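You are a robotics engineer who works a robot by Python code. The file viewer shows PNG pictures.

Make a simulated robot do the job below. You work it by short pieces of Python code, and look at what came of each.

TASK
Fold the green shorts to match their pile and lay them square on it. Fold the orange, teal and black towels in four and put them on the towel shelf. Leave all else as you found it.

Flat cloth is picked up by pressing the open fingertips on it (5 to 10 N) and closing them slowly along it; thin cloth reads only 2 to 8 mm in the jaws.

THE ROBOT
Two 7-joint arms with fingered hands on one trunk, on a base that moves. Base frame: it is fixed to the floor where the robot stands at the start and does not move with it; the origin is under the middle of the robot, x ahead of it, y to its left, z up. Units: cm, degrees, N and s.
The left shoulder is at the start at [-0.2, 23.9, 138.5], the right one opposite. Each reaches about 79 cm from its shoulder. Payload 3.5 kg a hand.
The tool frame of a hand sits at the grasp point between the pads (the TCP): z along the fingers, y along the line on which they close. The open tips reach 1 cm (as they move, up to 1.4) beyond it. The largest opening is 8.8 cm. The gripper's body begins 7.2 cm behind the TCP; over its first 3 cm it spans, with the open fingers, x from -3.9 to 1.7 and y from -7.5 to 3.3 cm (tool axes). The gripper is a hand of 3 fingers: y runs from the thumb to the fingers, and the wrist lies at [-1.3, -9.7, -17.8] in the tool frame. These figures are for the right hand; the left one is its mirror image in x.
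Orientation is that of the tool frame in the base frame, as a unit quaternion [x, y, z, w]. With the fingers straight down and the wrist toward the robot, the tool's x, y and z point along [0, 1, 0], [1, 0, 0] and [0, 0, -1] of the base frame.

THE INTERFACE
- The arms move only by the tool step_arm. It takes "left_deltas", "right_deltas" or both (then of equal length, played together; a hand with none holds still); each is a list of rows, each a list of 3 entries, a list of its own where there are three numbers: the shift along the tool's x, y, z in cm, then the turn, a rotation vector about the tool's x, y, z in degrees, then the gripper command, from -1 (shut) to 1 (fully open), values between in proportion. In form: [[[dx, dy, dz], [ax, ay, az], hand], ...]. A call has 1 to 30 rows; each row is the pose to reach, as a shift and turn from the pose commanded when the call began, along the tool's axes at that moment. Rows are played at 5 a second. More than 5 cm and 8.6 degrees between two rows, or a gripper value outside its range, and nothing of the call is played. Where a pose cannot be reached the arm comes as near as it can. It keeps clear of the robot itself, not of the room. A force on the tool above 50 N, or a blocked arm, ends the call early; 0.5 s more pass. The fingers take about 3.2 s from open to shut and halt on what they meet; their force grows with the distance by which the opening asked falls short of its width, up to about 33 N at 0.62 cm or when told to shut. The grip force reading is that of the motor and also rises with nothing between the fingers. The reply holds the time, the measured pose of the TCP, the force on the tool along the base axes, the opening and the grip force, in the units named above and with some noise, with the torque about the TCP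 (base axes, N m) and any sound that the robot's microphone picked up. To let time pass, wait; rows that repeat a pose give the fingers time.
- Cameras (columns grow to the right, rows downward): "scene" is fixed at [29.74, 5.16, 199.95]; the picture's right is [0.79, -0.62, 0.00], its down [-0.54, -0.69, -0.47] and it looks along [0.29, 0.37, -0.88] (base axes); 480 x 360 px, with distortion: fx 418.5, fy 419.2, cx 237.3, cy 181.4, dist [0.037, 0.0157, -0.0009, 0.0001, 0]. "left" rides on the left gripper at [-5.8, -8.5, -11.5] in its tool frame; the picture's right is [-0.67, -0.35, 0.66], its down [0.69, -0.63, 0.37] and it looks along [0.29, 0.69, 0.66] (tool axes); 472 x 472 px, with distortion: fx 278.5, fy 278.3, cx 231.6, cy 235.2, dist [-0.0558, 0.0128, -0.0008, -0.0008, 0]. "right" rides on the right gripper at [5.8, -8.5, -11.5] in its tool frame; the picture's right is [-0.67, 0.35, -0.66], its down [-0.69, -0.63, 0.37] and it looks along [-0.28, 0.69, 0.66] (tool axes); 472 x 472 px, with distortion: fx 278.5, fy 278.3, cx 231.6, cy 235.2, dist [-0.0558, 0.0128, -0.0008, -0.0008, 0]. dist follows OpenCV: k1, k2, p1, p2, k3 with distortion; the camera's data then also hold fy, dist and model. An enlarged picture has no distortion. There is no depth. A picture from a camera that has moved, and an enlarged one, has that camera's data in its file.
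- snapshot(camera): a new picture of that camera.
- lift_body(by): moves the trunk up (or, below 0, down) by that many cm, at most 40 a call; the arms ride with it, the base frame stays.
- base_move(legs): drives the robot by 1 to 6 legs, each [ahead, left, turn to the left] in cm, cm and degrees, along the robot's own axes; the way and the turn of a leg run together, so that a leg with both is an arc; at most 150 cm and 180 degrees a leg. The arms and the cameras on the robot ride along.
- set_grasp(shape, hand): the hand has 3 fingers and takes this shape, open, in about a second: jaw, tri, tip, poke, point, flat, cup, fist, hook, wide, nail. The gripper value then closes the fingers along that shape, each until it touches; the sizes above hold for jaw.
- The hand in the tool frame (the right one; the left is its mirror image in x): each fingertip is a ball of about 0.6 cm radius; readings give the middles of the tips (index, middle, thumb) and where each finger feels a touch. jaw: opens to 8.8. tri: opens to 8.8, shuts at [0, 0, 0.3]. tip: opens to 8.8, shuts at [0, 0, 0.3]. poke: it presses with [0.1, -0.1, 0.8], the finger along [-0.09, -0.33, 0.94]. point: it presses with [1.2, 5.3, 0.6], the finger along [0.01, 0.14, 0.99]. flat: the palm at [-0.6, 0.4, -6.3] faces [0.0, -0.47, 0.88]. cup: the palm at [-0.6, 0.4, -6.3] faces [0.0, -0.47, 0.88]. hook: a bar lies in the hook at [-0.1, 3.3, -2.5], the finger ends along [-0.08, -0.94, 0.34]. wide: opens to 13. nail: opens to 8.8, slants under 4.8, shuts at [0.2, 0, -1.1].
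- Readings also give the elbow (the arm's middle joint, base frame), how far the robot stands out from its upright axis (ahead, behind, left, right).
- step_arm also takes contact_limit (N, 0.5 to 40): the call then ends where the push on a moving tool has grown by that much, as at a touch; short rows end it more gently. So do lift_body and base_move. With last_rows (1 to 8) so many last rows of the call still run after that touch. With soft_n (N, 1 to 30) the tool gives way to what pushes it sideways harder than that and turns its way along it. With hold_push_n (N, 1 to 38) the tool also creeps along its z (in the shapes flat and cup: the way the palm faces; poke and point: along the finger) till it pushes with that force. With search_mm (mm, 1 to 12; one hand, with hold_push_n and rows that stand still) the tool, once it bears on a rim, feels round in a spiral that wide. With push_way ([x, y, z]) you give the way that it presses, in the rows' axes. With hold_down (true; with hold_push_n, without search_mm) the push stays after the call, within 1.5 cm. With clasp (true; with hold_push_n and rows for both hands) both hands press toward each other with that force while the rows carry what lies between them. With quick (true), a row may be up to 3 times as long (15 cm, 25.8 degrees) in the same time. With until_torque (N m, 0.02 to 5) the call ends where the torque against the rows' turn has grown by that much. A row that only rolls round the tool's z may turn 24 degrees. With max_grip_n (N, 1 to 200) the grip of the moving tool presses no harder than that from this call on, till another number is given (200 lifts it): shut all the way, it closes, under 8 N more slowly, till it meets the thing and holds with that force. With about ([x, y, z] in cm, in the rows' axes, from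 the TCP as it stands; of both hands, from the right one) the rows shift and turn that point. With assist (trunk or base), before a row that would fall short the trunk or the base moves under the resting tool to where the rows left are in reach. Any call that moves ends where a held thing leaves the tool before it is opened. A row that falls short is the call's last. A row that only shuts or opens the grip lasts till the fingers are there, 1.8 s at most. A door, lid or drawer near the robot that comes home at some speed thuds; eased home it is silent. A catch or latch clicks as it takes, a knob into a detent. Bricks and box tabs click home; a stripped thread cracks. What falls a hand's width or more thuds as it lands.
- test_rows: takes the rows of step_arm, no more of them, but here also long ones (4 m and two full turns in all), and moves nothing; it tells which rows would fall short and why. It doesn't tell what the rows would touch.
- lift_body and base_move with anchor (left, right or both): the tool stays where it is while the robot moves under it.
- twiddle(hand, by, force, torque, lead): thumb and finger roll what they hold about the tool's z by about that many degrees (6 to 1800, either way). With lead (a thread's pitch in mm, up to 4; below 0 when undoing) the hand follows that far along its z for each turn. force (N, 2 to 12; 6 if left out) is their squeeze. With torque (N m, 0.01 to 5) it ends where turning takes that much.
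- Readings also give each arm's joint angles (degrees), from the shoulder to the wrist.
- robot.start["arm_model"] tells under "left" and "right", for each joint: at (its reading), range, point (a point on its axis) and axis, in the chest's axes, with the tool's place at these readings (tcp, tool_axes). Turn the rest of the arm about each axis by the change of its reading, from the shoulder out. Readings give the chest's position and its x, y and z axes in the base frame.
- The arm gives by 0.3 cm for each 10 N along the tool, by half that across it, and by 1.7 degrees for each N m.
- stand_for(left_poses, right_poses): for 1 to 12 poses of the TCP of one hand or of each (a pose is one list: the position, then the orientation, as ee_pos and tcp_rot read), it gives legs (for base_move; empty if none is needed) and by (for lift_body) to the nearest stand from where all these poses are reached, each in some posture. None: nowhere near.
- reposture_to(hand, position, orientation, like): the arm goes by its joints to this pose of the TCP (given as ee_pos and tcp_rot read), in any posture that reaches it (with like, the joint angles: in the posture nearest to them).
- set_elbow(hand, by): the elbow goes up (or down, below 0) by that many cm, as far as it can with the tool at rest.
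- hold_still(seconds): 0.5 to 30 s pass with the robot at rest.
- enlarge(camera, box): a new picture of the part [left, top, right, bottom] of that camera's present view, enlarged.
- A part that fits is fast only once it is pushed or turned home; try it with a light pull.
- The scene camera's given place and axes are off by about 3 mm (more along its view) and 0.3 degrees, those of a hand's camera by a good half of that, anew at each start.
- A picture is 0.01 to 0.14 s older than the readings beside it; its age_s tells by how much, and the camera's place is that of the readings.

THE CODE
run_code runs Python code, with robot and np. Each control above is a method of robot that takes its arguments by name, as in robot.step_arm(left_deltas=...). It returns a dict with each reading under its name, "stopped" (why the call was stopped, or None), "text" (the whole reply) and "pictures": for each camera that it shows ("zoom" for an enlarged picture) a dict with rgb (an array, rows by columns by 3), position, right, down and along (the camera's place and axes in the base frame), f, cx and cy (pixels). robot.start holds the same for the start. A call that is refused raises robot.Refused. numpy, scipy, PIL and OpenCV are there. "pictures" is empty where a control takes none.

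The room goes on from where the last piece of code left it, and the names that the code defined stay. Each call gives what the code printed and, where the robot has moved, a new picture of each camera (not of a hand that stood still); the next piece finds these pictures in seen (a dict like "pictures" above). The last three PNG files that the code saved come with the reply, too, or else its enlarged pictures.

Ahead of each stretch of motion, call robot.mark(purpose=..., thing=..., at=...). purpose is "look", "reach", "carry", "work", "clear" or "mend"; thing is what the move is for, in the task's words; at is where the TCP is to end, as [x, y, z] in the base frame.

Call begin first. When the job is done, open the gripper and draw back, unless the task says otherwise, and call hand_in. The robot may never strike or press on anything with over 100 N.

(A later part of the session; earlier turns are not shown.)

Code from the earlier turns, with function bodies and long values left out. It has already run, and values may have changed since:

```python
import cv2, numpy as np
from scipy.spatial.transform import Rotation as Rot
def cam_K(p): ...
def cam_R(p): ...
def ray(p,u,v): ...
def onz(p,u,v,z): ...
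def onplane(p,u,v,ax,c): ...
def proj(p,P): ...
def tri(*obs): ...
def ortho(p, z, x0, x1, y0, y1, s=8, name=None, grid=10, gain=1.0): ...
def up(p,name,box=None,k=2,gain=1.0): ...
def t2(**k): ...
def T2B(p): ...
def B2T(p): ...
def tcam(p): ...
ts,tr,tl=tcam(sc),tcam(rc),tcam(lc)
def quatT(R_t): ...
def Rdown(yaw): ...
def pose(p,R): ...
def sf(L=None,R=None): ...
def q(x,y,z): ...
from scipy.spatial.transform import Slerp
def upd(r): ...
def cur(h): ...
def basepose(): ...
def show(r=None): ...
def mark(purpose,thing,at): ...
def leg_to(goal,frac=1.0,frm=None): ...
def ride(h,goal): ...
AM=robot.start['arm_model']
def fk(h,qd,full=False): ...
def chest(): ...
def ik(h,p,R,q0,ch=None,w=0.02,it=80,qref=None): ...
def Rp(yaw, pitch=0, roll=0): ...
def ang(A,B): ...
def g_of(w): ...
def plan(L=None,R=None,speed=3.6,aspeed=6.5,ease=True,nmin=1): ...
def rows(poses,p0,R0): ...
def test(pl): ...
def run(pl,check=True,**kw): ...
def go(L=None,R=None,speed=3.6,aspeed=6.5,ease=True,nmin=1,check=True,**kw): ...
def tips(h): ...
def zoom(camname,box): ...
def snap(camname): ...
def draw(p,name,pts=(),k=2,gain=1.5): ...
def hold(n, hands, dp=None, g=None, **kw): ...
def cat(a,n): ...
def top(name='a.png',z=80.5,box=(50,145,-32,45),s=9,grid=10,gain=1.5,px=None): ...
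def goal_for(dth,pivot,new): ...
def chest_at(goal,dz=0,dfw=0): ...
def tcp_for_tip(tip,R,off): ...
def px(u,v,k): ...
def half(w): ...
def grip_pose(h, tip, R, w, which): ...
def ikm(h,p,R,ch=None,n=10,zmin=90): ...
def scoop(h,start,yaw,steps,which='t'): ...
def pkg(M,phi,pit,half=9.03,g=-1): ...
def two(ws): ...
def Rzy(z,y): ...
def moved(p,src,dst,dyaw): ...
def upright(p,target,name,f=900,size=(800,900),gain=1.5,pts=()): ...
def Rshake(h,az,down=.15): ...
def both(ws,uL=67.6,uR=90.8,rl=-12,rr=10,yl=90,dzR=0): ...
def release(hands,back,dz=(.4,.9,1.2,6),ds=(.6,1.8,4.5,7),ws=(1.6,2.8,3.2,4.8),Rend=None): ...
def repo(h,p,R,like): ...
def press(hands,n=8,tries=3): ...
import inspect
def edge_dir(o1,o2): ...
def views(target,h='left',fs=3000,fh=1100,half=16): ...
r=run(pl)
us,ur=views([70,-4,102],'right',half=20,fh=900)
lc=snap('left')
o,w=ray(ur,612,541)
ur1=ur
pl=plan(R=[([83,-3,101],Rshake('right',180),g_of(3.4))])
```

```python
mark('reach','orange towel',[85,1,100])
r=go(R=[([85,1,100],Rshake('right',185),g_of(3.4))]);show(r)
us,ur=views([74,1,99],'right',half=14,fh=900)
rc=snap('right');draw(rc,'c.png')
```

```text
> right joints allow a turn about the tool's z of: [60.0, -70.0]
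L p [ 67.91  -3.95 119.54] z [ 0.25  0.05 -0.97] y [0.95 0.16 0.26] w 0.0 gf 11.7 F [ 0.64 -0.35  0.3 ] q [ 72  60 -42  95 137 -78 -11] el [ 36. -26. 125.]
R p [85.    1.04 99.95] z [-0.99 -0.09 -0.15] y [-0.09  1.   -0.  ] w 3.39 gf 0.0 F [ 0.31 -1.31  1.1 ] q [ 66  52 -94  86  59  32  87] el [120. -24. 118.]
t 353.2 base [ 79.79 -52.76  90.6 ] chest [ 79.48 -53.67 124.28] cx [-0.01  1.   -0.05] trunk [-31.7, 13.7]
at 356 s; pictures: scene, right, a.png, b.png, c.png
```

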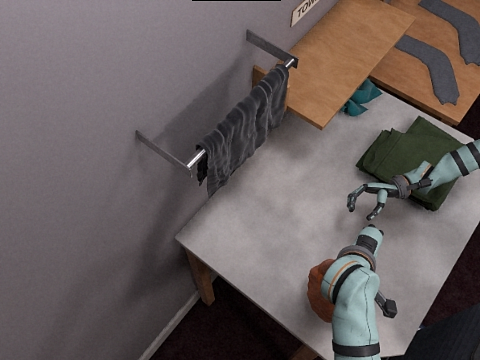

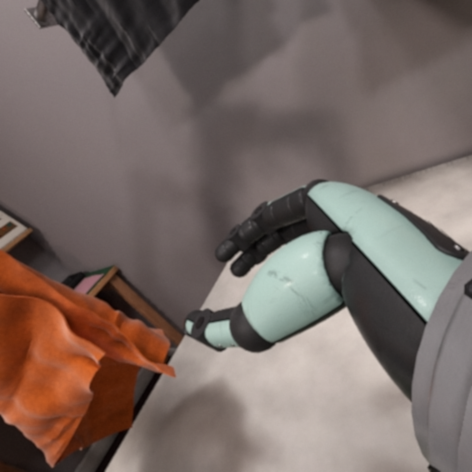

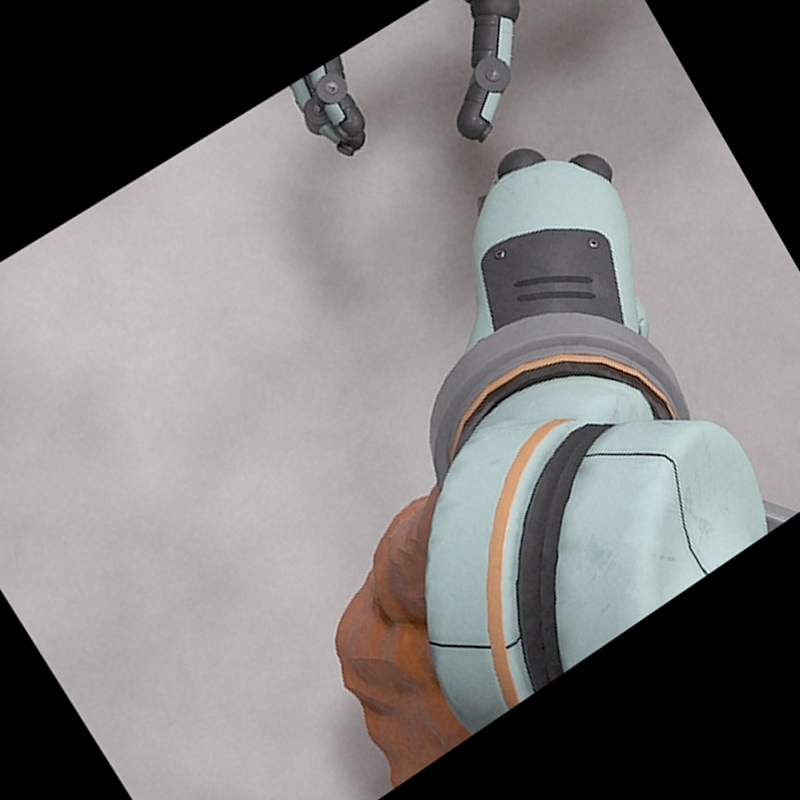

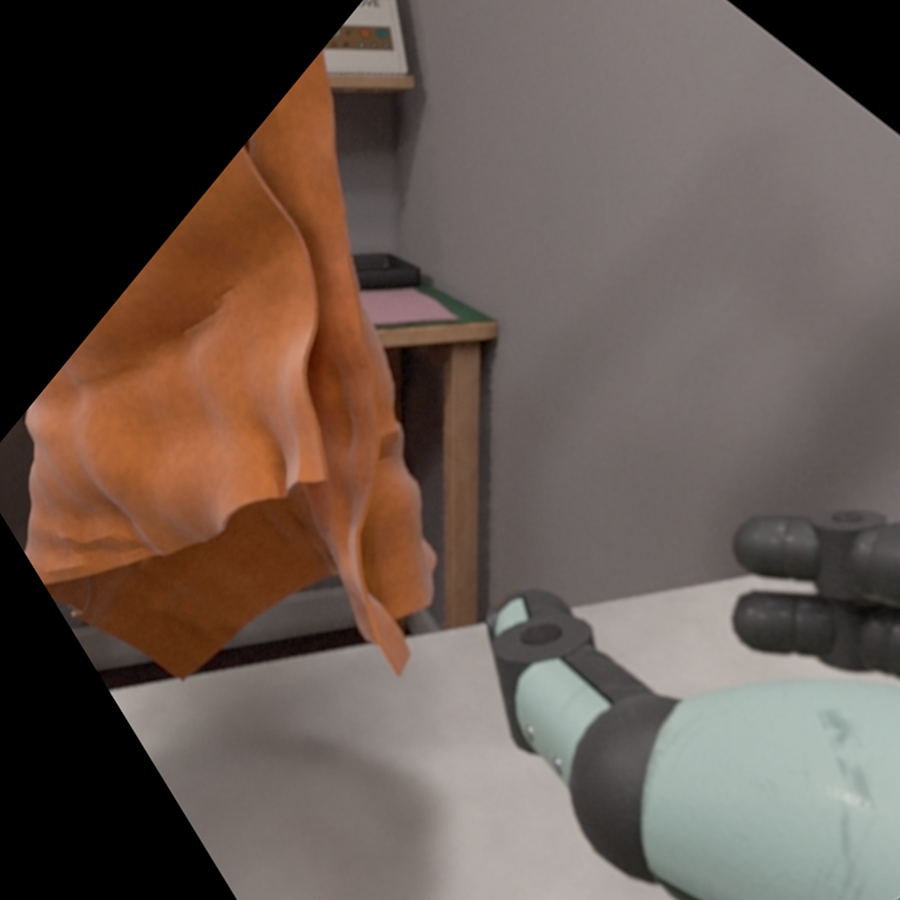

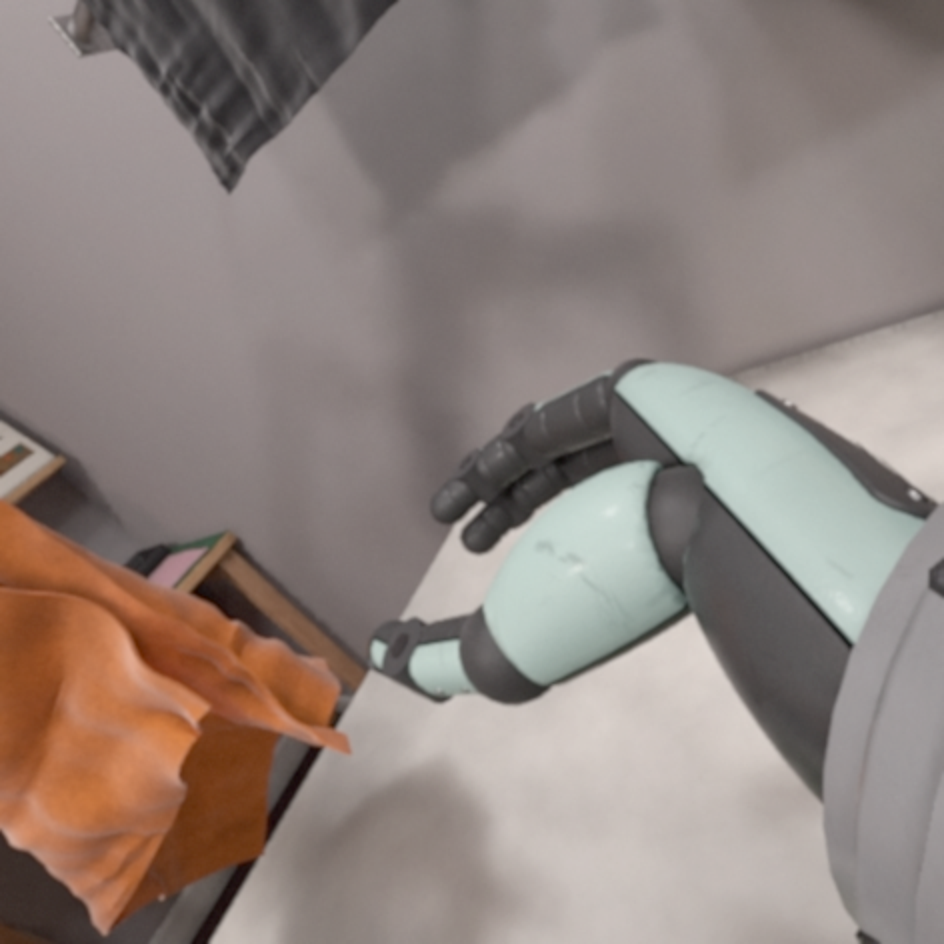

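```python
print('E1c',tri((ur1,612,541),(ur,327,481)))
print('E2c',tri((ur1,655,678),(ur,400,675)))
def curve(p1,pts1,p2,poly2):
    # match points of view 1 against a polyline of view 2
    poly=np.array(poly2,float);dens=np.vstack([np.linspace(poly[i],poly[i+1],30) for i in range(len(poly)-1)]);out=[]
    for a in pts1:
        c=[tri((p1,*a),(p2,*b_)) for b_ in dens];i=int(np.argmin([x[1][0] for x in c]));out.append(c[i][0]);print(a,dens[i].round(),c[i][0].round(1),c[i][1])
    return out
print('top edge');curve(ur1,[(597,505),(578,470),(556,420),(535,360)],ur,[(327,481),(318,430),(305,375),(316,320),(305,250),(248,150)])
print('bottom edge');curve(ur1,[(580,550),(548,567),(512,588),(480,606),(410,642)],ur,[(327,481),(300,483),(285,497),(245,503),(226,520),(215,538),(160,553)])
print('far wing');x=curve(ur1,[(600,520),(610,590),(630,645)],ur,[(305,490),(350,560),(365,600),(405,640),(400,675)])
```

```text
E1c (array([76.17, -2.87, 99.34]), [0.03, 0.03])
E2c (array([77.34, -1.48, 94.16]), [0.16, 0.16])
top edge
(597, 505) [318. 430.] [ 75.6  -2.9 100.5] [0.01, 0.01]
(578, 470) [305. 375.] [ 74.9  -3.  101.7] [0.0, 0.0]
(556, 420) [313. 301.] [ 73.7  -2.5 103.3] [0.0, 0.0]
(535, 360) [283. 212.] [ 73.   -3.1 105.4] [0.0, 0.0]
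bottom edge
(580, 550) [296. 486.] [75.3 -3.5 99. ] [0.0, 0.0]
(548, 567) [268. 499.] [74.3 -4.1 98.3] [0.0, 0.0]
(512, 588) [231. 516.] [73.5 -5.  97.6] [0.0, 0.0]
(480, 606) [221. 529.] [72.3 -5.2 96.8] [0.0, 0.0]
(410, 642) [169. 550.] [70.2 -6.7 95.4] [0.0, 0.0]
far wing
(600, 520) [305. 490.] [76.1 -3.4 99.7] [0.47, 0.47]
(610, 590) [344. 550.] [76.  -2.5 97.4] [0.01, 0.01]
(630, 645) [398. 633.] [76.3 -1.2 94.9] [0.0, 0.0]
at 356 s; pictures: none, as the robot has not moved
```

```python
C=np.array([76.17,-2.87,99.34]);uv=proj(rc,[C])[0]
z3=zoom('right',[uv[0]-90,uv[1]-100,uv[0]+90,uv[1]+80]);u3=upright(z3,C,'b.png',f=1700,size=(800,900),pts=[C])
print('far wing');x=curve(ur1,[(560,365),(585,450),(600,520),(610,590),(630,645)],ur,[(325,55),(345,220),(365,330),(378,400),(370,470),(352,540),(368,595),(405,640),(400,675)])
```

```text
far wing
(560, 365) [346. 224.] [ 73.2  -1.5 105.1] [0.02, 0.02]
(585, 450) [369. 349.] [ 74.2  -1.3 102.1] [0.01, 0.01]
(600, 520) [372. 453.] [75.  -1.5 99.5] [0.01, 0.01]
(610, 590) [355. 551.] [75.8 -2.2 97.2] [0.0, 0.0]
(630, 645) [399. 632.] [76.2 -1.2 94.9] [0.01, 0.01]
at 356 s; pictures: b.png
```

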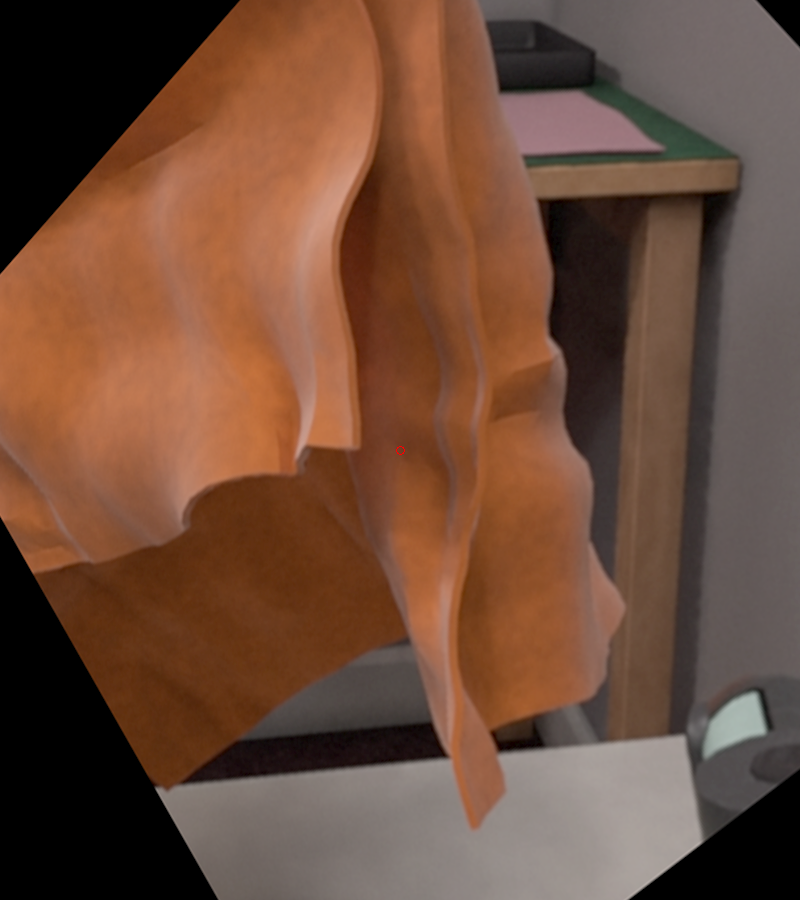

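```python
RG=Rshake('right',198,.5);G=np.array([73.9,-3.8,100.7])
F=G+RG[:,1]*.85
mark('reach','orange towel',G)
p0=grip_pose('right',F-RG[:,2]*3.6,RG,3.0,'f')
pl=plan(R=[(p0,RG,g_of(3.0))],speed=2.5);print(test(pl))
r=run(pl);show(r)
rc=snap('right');uv=proj(rc,[C])[0]
z3=zoom('right',[uv[0]-90,uv[1]-100,uv[0]+90,uv[1]+80]);u4=upright(z3,C,'b.png',f=1200,size=(800,900),pts=[C,F,G])
lc=snap('left');draw(lc,'c.png')
```

```text
every row is in reach
> right joints allow a turn about the tool's z of: [120.0, -100.0]
L p [ 67.96  -3.91 119.49] z [ 0.25  0.05 -0.97] y [0.95 0.16 0.26] w 0.0 gf 12.2 F [ 0.49 -0.53  0.3 ] q [ 72  59 -43  95 137 -78 -11] el [ 36. -26. 124.]
R p [ 77.59  -3.98 102.38] z [-0.85 -0.28 -0.45] y [-0.31  0.95 -0.  ] w 3.02 gf 0.0 F [ 0.39 -0.09  0.4 ] q [ 79  50 -96  98  64   8  88] el [118. -21. 123.]
t 357.0 base [ 79.79 -52.76  90.6 ] chest [ 79.47 -53.65 124.28] cx [-0.01  1.   -0.05] trunk [-31.7, 13.7]
at 357 s; pictures: scene, right, b.png, c.png
```

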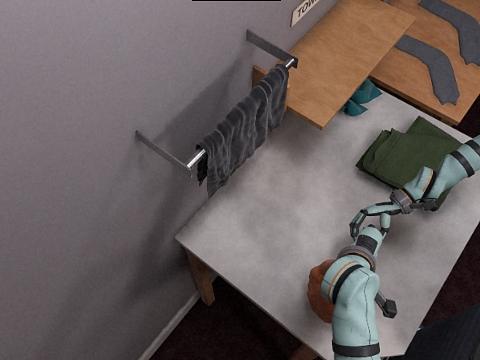

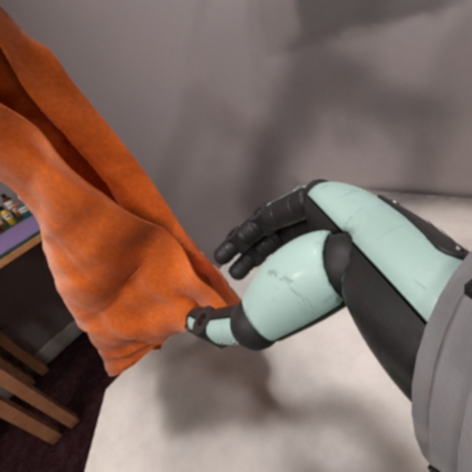

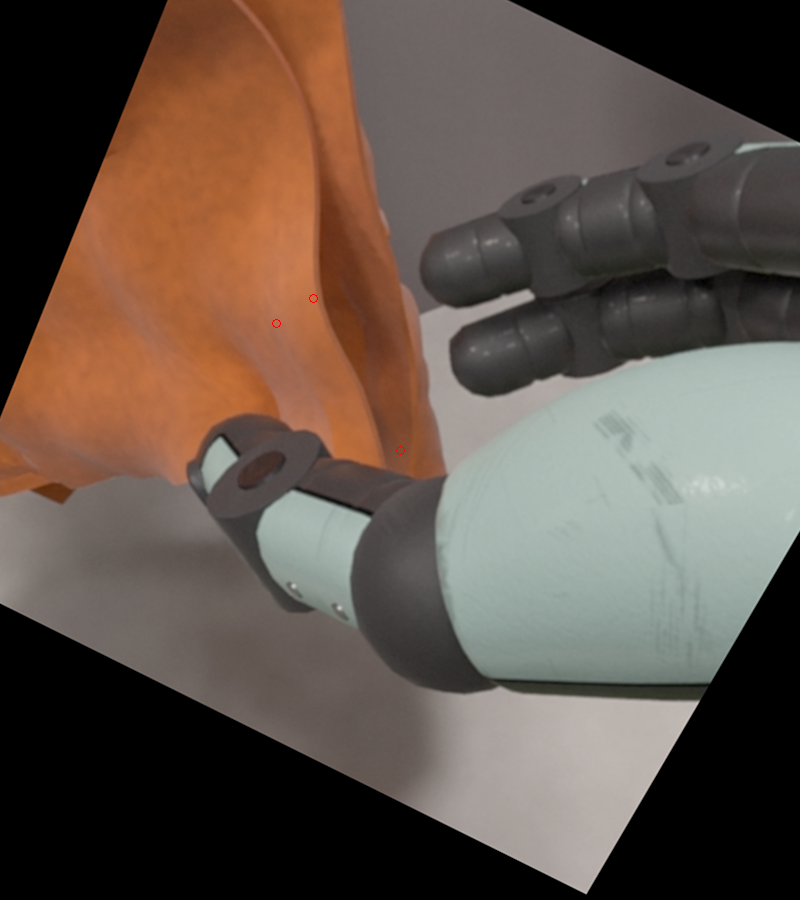

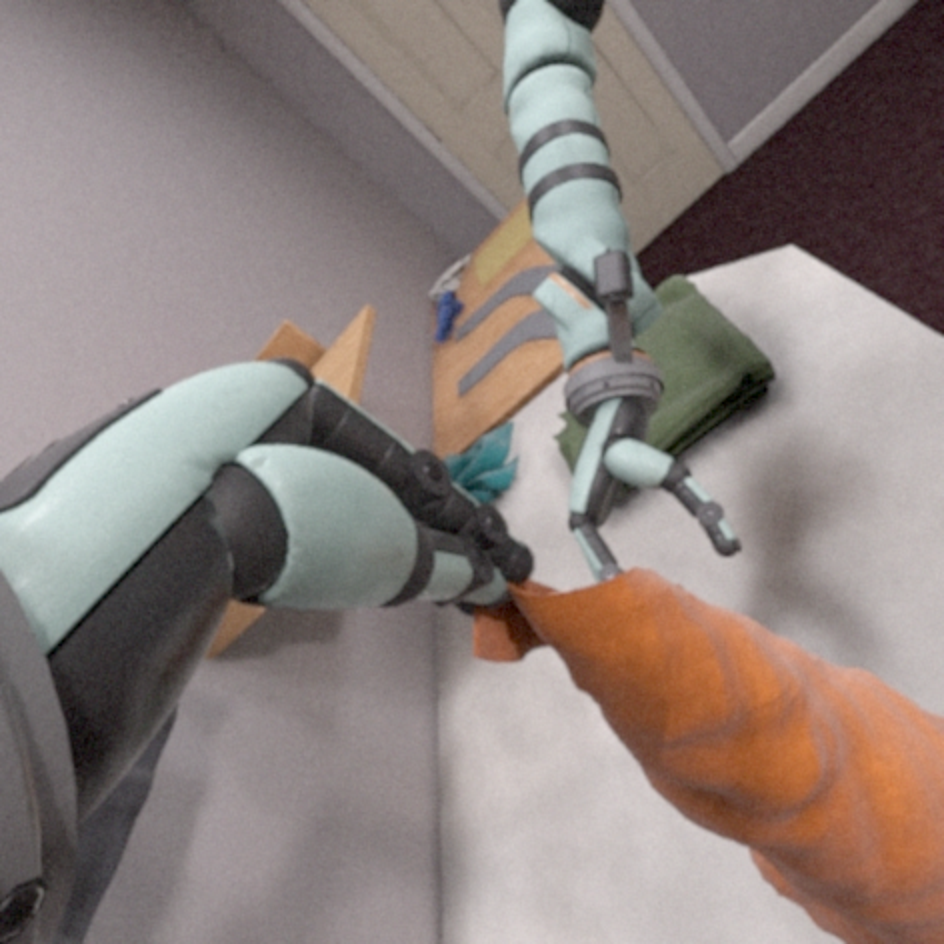

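```python
F2=F+RG[:,1]*.2+RG[:,2]*.3
p1=grip_pose('right',F2,RG,3.0,'f')
pl=plan(R=[(p1,RG,g_of(3.0))],speed=1.1)
r=run(pl);show(r)
rc=snap('right');uv=proj(rc,[G])[0]
z3=zoom('right',[uv[0]-90,uv[1]-100,uv[0]+90,uv[1]+80]);u4=upright(z3,G,'b.png',f=1200,size=(800,900),pts=[C,F,G])
```

```text
> right joints allow a turn about the tool's z of: [130.0, -100.0]
L p [ 67.95  -3.92 119.5 ] z [ 0.25  0.05 -0.97] y [0.95 0.16 0.26] w 0.0 gf 12.2 F [ 0.47 -0.62  0.2 ] q [ 72  59 -43  95 137 -78 -11] el [ 36. -26. 124.]
R p [ 74.24  -4.76 100.72] z [-0.85 -0.28 -0.45] y [-0.31  0.95 -0.  ] w 3.02 gf 0.1 F [0.97 1.52 0.5 ] q [ 69  45 -85  96  65  -2  84] el [117. -22. 118.]
t 358.9 base [ 79.79 -52.76  90.6 ] chest [ 79.48 -53.67 124.28] cx [-0.01  1.   -0.05] trunk [-31.7, 13.7]
at 360 s; pictures: scene, right, b.png
```

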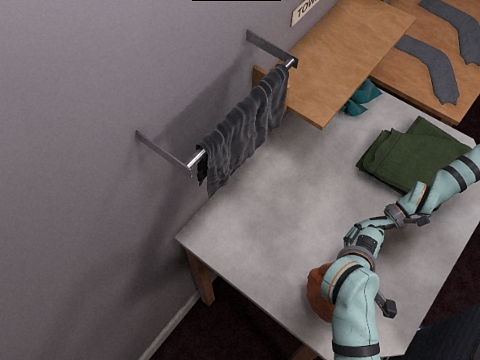

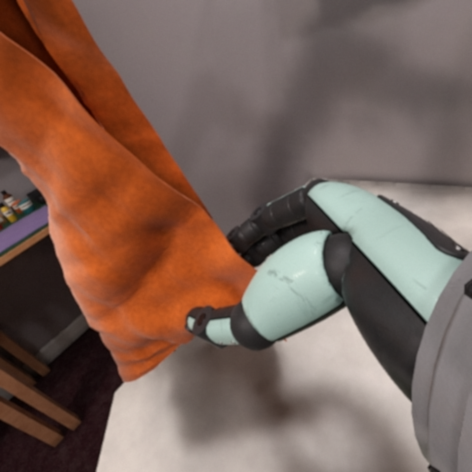

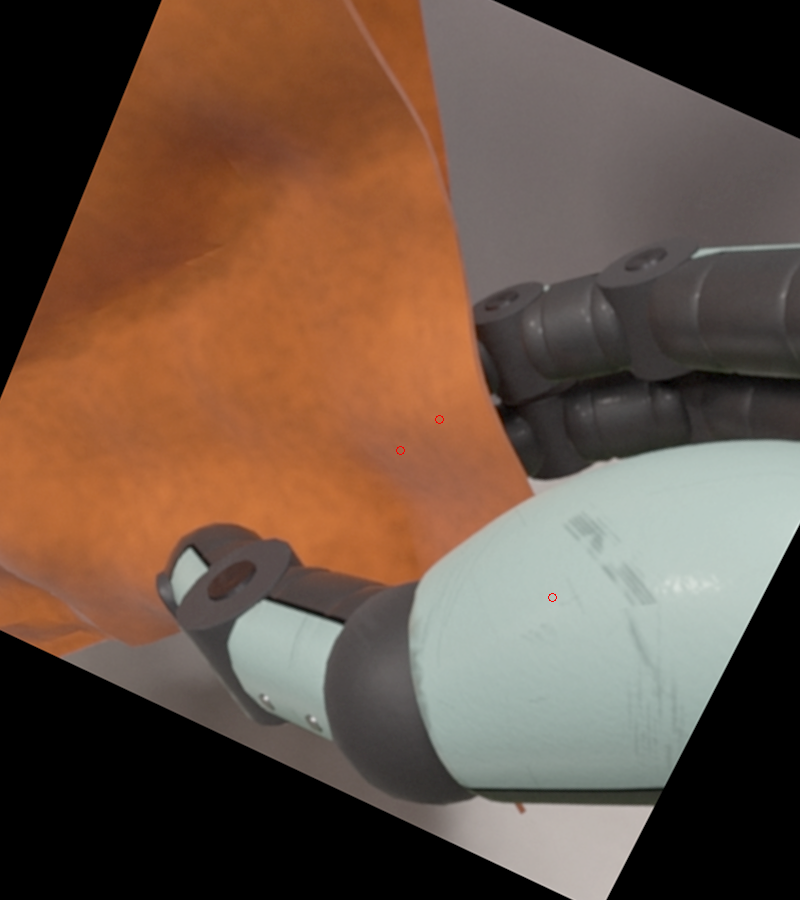

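```python
k=[(grip_pose('right',F2-RG[:,1]*.5*s,RG,3.0*(1-s),'f'),RG,g_of(3.0*(1-s))) for s in np.linspace(1/6,1,6)]
r=run({'right':k+[k[-1]]*4},max_grip_n=13);show(r)
p,R=cur('right')
mark('work','orange towel',p+[7,-3,5])
r=go(R=[(p+[7,-3,5],R,None)],speed=2);show(r)
rc=snap('right');draw(rc,'b.png');lc=snap('left');draw(lc,'c.png')
```

```text
> right joints allow a turn about the tool's z of: [130.0, -90.0]
L p [ 67.95  -3.92 119.5 ] z [ 0.25  0.05 -0.97] y [0.95 0.16 0.26] w 0.0 gf 11.8 F [ 0.44 -0.31  0.2 ] q [ 72  59 -43  95 137 -78 -11] el [ 36. -26. 124.]
R p [ 73.85  -3.89 100.71] z [-0.86 -0.28 -0.44] y [-0.31  0.95  0.  ] w 0.0 gf 12.5 F [0.62 0.47 0.1 ] q [ 72  44 -89  93  65   3  85] el [116. -21. 119.]
t 362.9 base [ 79.79 -52.76  90.6 ] chest [ 79.47 -53.66 124.28] cx [-0.01  1.   -0.05] trunk [-31.7, 13.7]
> right joints allow a turn about the tool's z of: [120.0, -350.0]
L p [ 67.99  -3.92 119.49] z [ 0.25  0.05 -0.97] y [0.95 0.16 0.26] w 0.0 gf 12.1 F [ 0.71 -0.47  0.4 ] q [ 72  59 -43  95 137 -78 -11] el [ 36. -26. 124.]
R p [ 80.94  -6.97 105.79] z [-0.85 -0.27 -0.44] y [-0.31  0.95  0.  ] w 0.0 gf 12.9 F [0.68 0.25 0.4 ] q [ 78  61 -93 109  66   5  87] el [122. -24. 125.]
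t 365.0 base [ 79.78 -52.76  90.6 ] chest [ 79.5  -53.68 124.28] cx [-0.01  1.   -0.05] trunk [-31.7, 13.7]
at 366 s; pictures: scene, right, b.png, c.png
```

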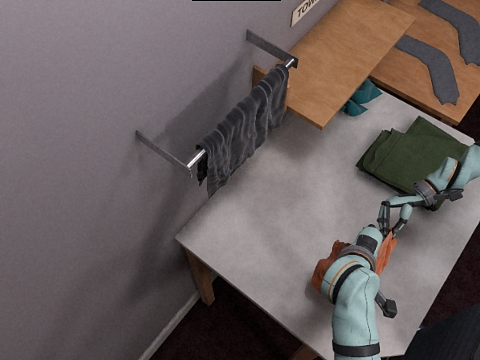

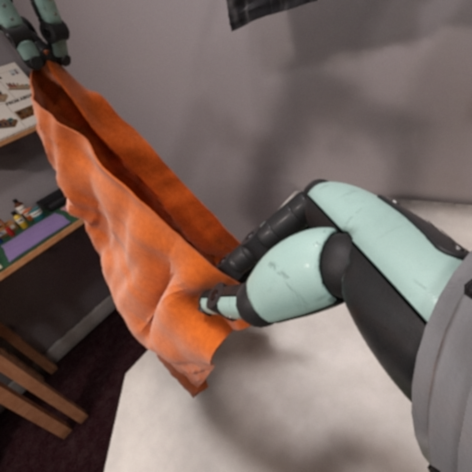

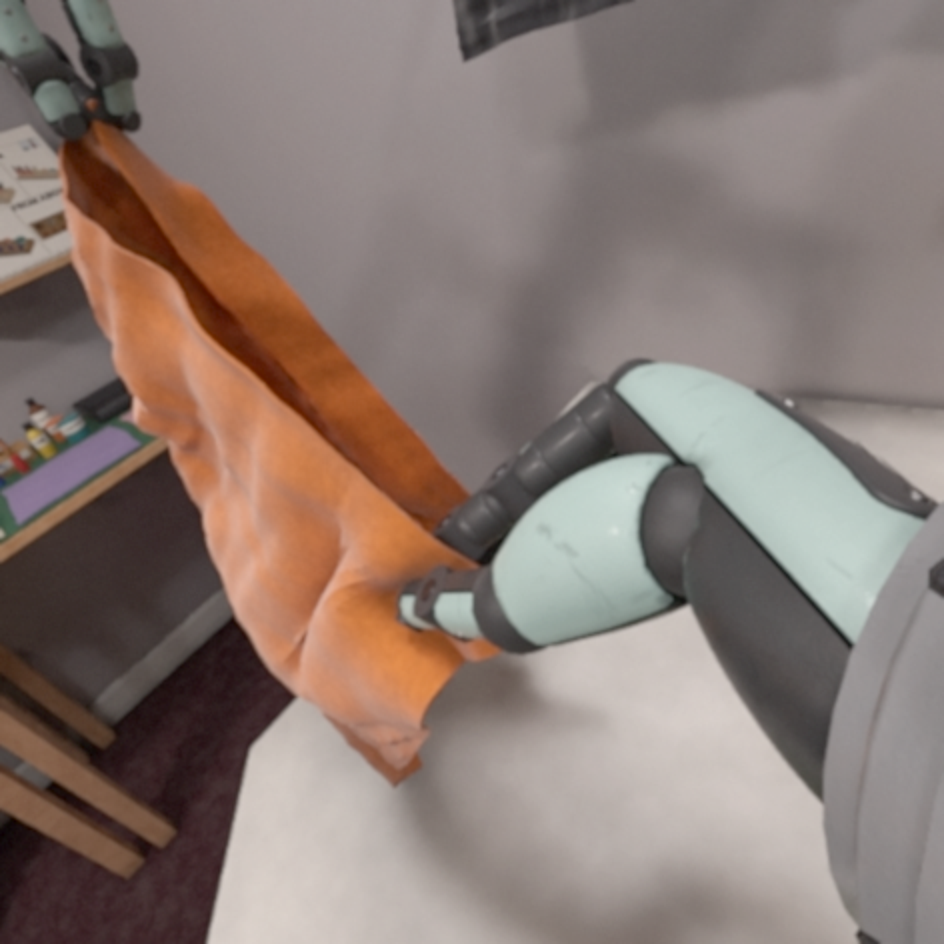

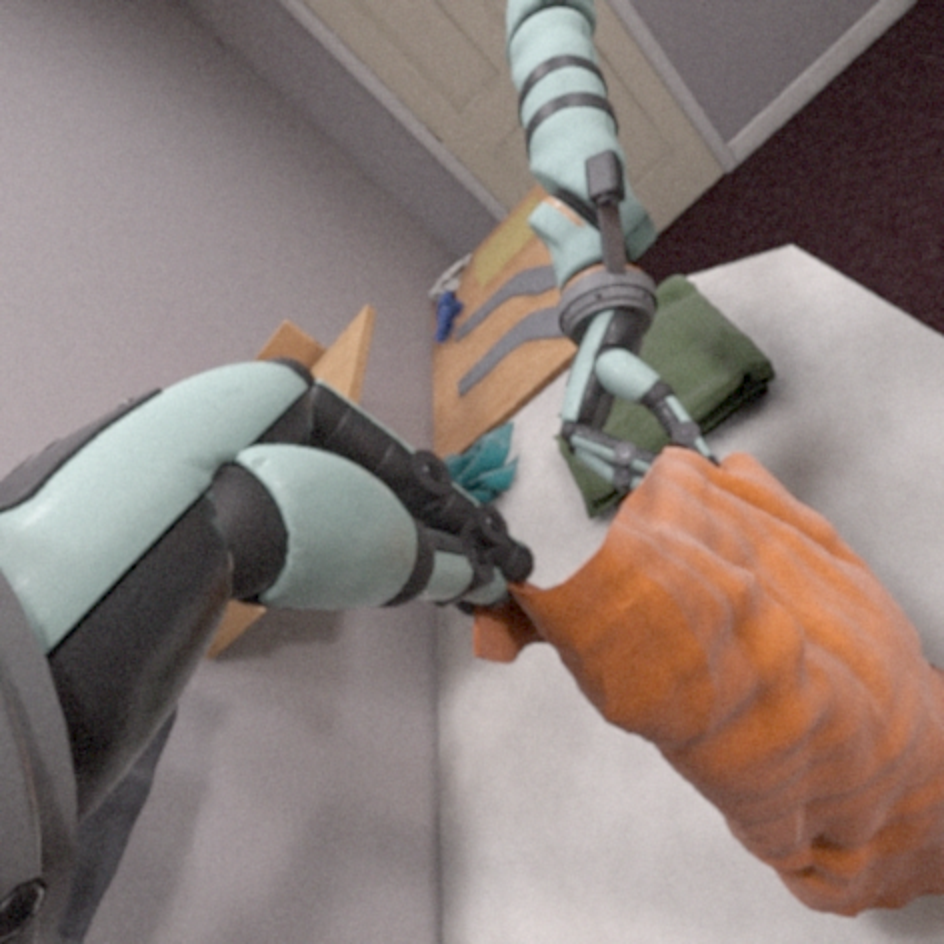

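```python
R25=Rp(90,25)
mark('work','orange towel',[64,-14,111])
pl=plan(L=[([60,-9,116],Rp(50,20),None),([53.3,-14,111],R25,None)],R=[([79,-11,109.5],Rot.from_matrix(cur('right')[1]).as_matrix() if 0 else Slerp([0,1],Rot.from_matrix([cur('right')[1],R25]))(.5).as_matrix(),None),([74.3,-14,111],R25,None)],aspeed=6)
print(test(pl),len(pl['left']))
print([round(float(np.linalg.norm(a[0]-b_[0])),1) for a,b_ in zip(pl['left'],pl['right'])])
```

```text
left hand would fall short: row 12, 13, 14, 15 (row 12: joint 4 at its end (1 is at the shoulder); short by 1.2 cm and 5.0 degrees; the last pose is in reach with the trunk moved by 5.0 cm; with assist the robot looks for a place from which the rows are in reach)
right hand would fall short: row 15 (row 15: joint 7 at its end (1 is at the shoulder); short by 0.4 cm and 2.0 degrees; another posture of the arm reaches the last pose; with assist the robot looks for a place from which the rows are in reach) 15
[19.1, 19.1, 19.2, 19.4, 19.5, 19.8, 20.0, 20.3, 20.6, 20.7, 20.9, 20.9, 21.0, 21.0, 21.0]
at 366 s; pictures: scene
```

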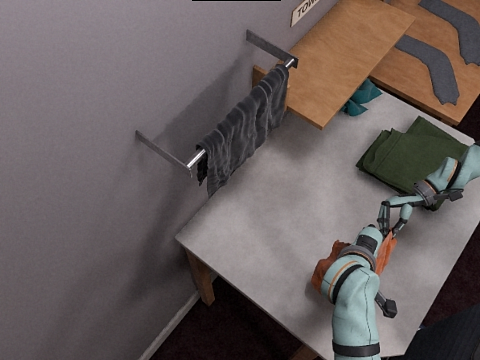

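```python
def mid(Ra,Rb,t=.5): return Slerp([0,1],Rot.from_matrix([Ra,Rb]))(t).as_matrix()
def slay(u,v0,z0=80.2,yaw=90):
    # v0: where the free edges end up
    return [([u,v0-4.5,z0+25.5],Rp(yaw,25),None),([u,v0+15,z0+8.8],Rp(yaw,30),None),([u,v0+8.5,z0+8.8],Rp(yaw,30),None),([u,v0+2.7,z0+5.4],Rp(yaw,32),None),([u,v0+.5,z0+2.3],Rp(yaw,34),None)]
RR=cur('right')[1]
for v in (-8,-5):
  for nm,Rm in (('mid',mid(RR,R25)),('a',Rp(110,25,-45)),('b',Rp(90,35,-30)),('c',Rp(120,40,-20))):
    pl=plan(L=[([60,(v-4)/2,116],Rp(50,20),None),([53.3,v,111],R25,None)]+slay(53.3,v+3),R=[([79,(v-7)/2,109.5],Rm,None),([74.3,v,111],R25,None)]+slay(75,v+3),aspeed=6)
    print(v,nm,test(pl))
print(Rot.from_matrix(Rp(108,0).T@RR).as_rotvec(degrees=True))
```

```text
-8 mid every row is in reach
-8 a every row is in reach
-8 b every row is in reach
-8 c every row is in reach
-5 mid every row is in reach
-5 a every row is in reach
-5 b every row is in reach
-5 c every row is in reach
[-0.13 63.78  0.16]
at 366 s; pictures: scene
```

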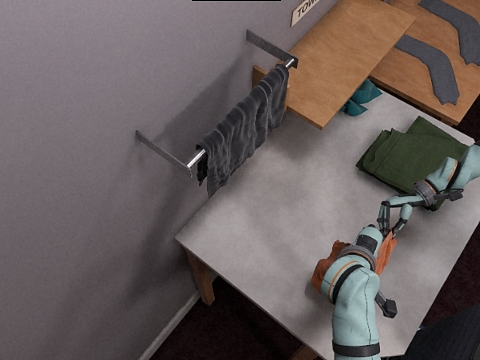

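```python
v=-8
mark('work','orange towel',[64,v,111])
pl=plan(L=[([60,(v-4)/2,116],Rp(50,20),None),([53.3,v,111],R25,None)],R=[([79,(v-7)/2,109.5],mid(RR,R25),None),([74.3,v,111],R25,None)],aspeed=6)
r=run(pl);show(r)
robot.hold_still(seconds=0.6)
def three(target,half=22,fs=2400):
    uv=proj(ts,[np.array(target)+d for d in np.r_[np.eye(3),-np.eye(3)]*half])
    c=uv.mean(0);s=max(np.ptp(uv[:,0]),np.ptp(uv[:,1]))/2
    zs=zoom('scene',[max(0,c[0]-s),max(0,c[1]-s),min(480,c[0]+s),min(360,c[1]+s)]);us=upright(zs,target,'a.png',f=fs,size=(800,800))
    lc=snap('left');draw(lc,'b.png');rc=snap('right');draw(rc,'c.png');return us,lc,rc
us,lc,rc=three([64,v,100])
```

```text
> left joints allow a turn about the tool's z of: [40.0, -40.0]
> right joints allow a turn about the tool's z of: [10.0, -340.0]
L p [ 53.17  -8.07 111.06] z [-0.    0.42 -0.91] y [0.   0.91 0.42] w 0.0 gf 11.9 F [ 1.09 -1.49  0.7 ] q [ 43  85 -40 142  50 -81 103] el [ 27. -39. 124.]
R p [ 74.26  -8.01 110.9 ] z [ 0.    0.43 -0.9 ] y [0.   0.9  0.43] w 0.0 gf 13.0 F [-0.64  0.35  0.7 ] q [  92   25  -80  117   77 -132  154] el [103. -17. 126.]
t 370.1 base [ 79.79 -52.76  90.6 ] chest [ 79.37 -53.75 124.17] cx [-0.01  1.   -0.05] trunk [-31.7, 13.7]
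at 371 s; pictures: scene, right, left, a.png, b.png, c.png
```

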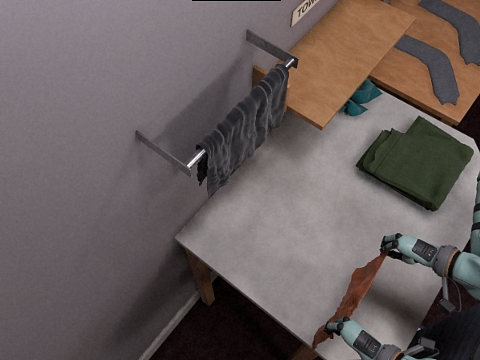

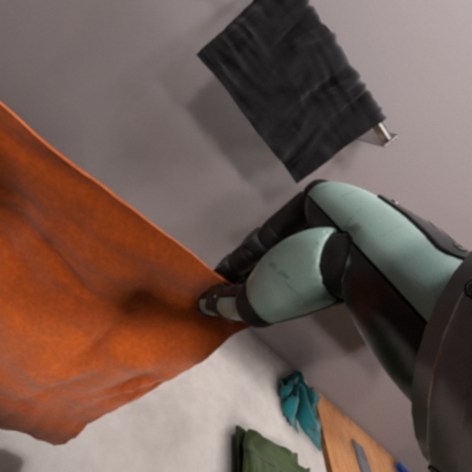

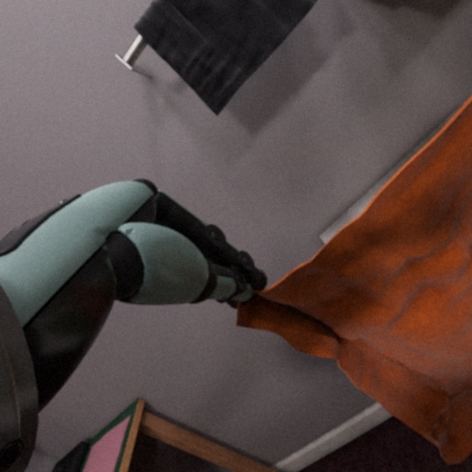

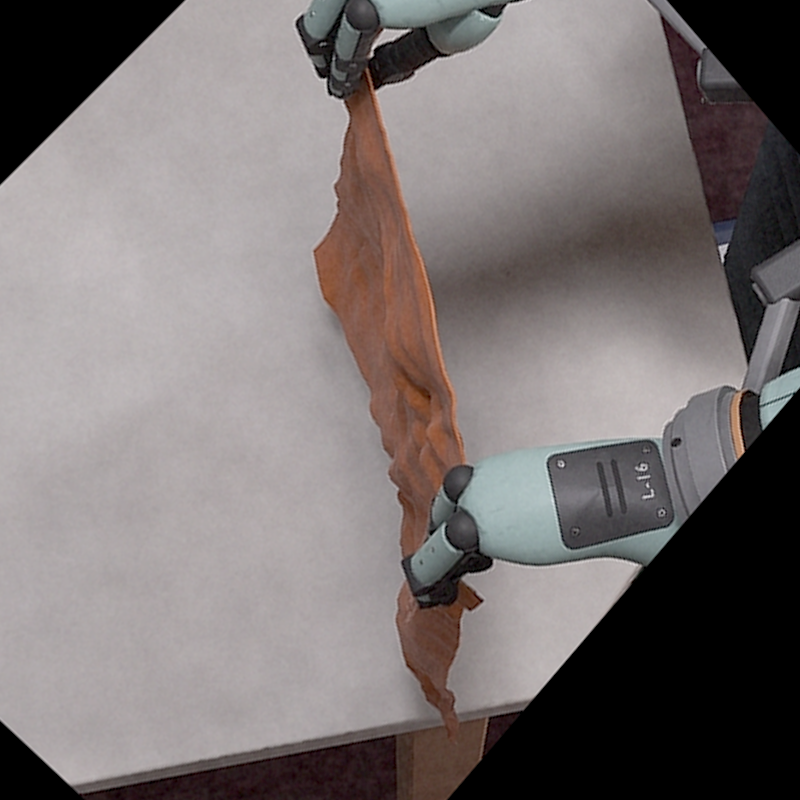

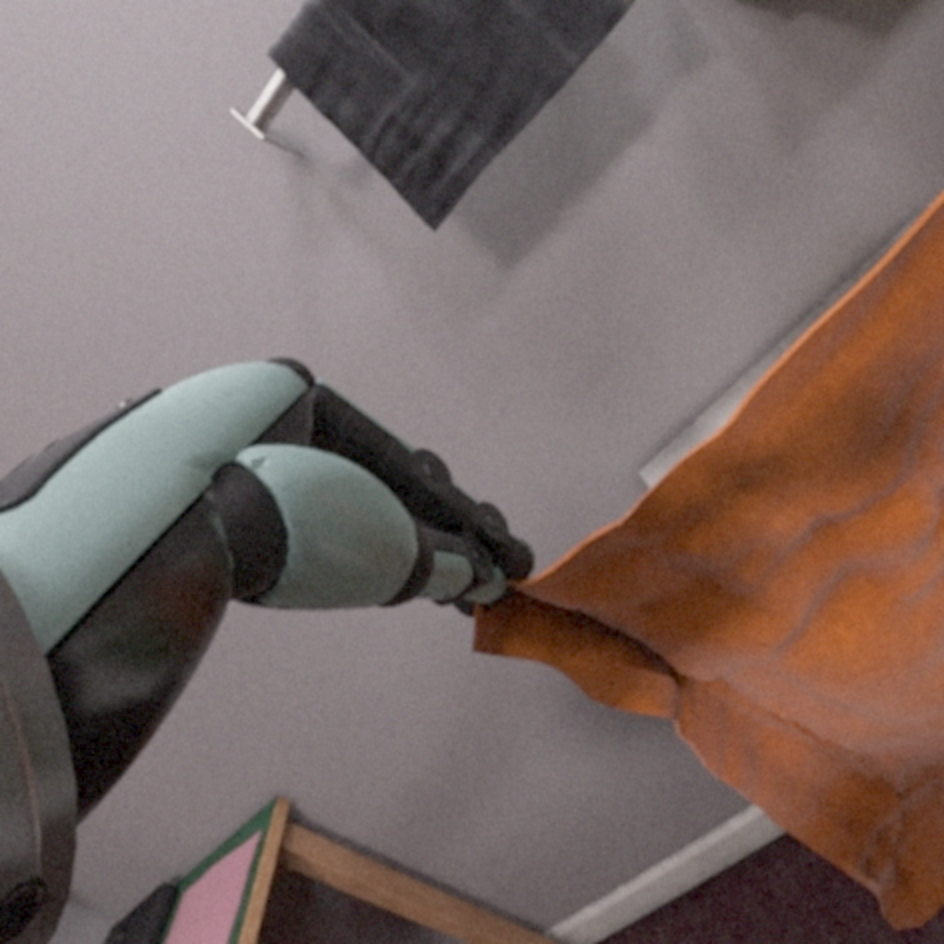

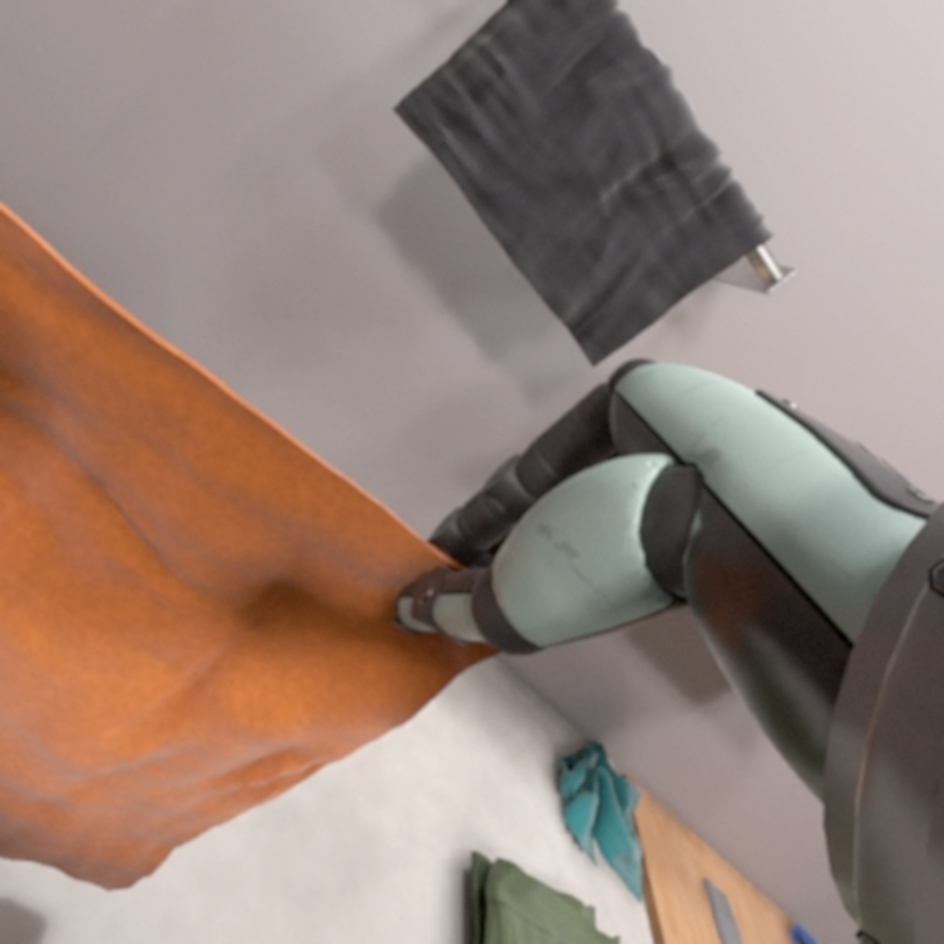

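```python
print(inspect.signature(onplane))
for q in ((455,738),(315,250)):
    print([onz(us,*q,z).round(1) for z in (83,85,87)])
mark('work','orange towel',[64,10,89])
uL,uR=53.2,75.0
L_=slay(uL,-5)[:2];R_=slay(uR,-5)[:2]
L_[0]=([uL,-8.5,105.5],R25,None);R_[0]=([uR,-8.5,105.5],R25,None)
pl=plan(L=L_,R=R_,speed=2.2)
r=run(pl);show(r)
top('a.png',80.5,box=(42,90,-20,20),s=18,grid=5)
lc=snap('left');draw(lc,'b.png');rc=snap('right');draw(rc,'c.png')
```

```text
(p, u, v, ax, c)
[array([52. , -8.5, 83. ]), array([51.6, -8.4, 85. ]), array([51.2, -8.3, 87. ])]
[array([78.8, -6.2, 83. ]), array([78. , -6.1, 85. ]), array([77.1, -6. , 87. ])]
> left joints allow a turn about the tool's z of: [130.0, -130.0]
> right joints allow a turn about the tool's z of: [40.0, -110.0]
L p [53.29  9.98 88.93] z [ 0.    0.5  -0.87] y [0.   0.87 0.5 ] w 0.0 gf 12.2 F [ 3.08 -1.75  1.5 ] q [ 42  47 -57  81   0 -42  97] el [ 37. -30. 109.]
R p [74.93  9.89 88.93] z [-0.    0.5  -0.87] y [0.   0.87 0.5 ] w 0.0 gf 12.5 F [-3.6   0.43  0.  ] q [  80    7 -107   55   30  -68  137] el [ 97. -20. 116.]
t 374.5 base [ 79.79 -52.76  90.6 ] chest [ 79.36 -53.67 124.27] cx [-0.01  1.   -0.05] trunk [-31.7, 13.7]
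at 375 s; pictures: scene, right, left, a.png, b.png, c.png
```

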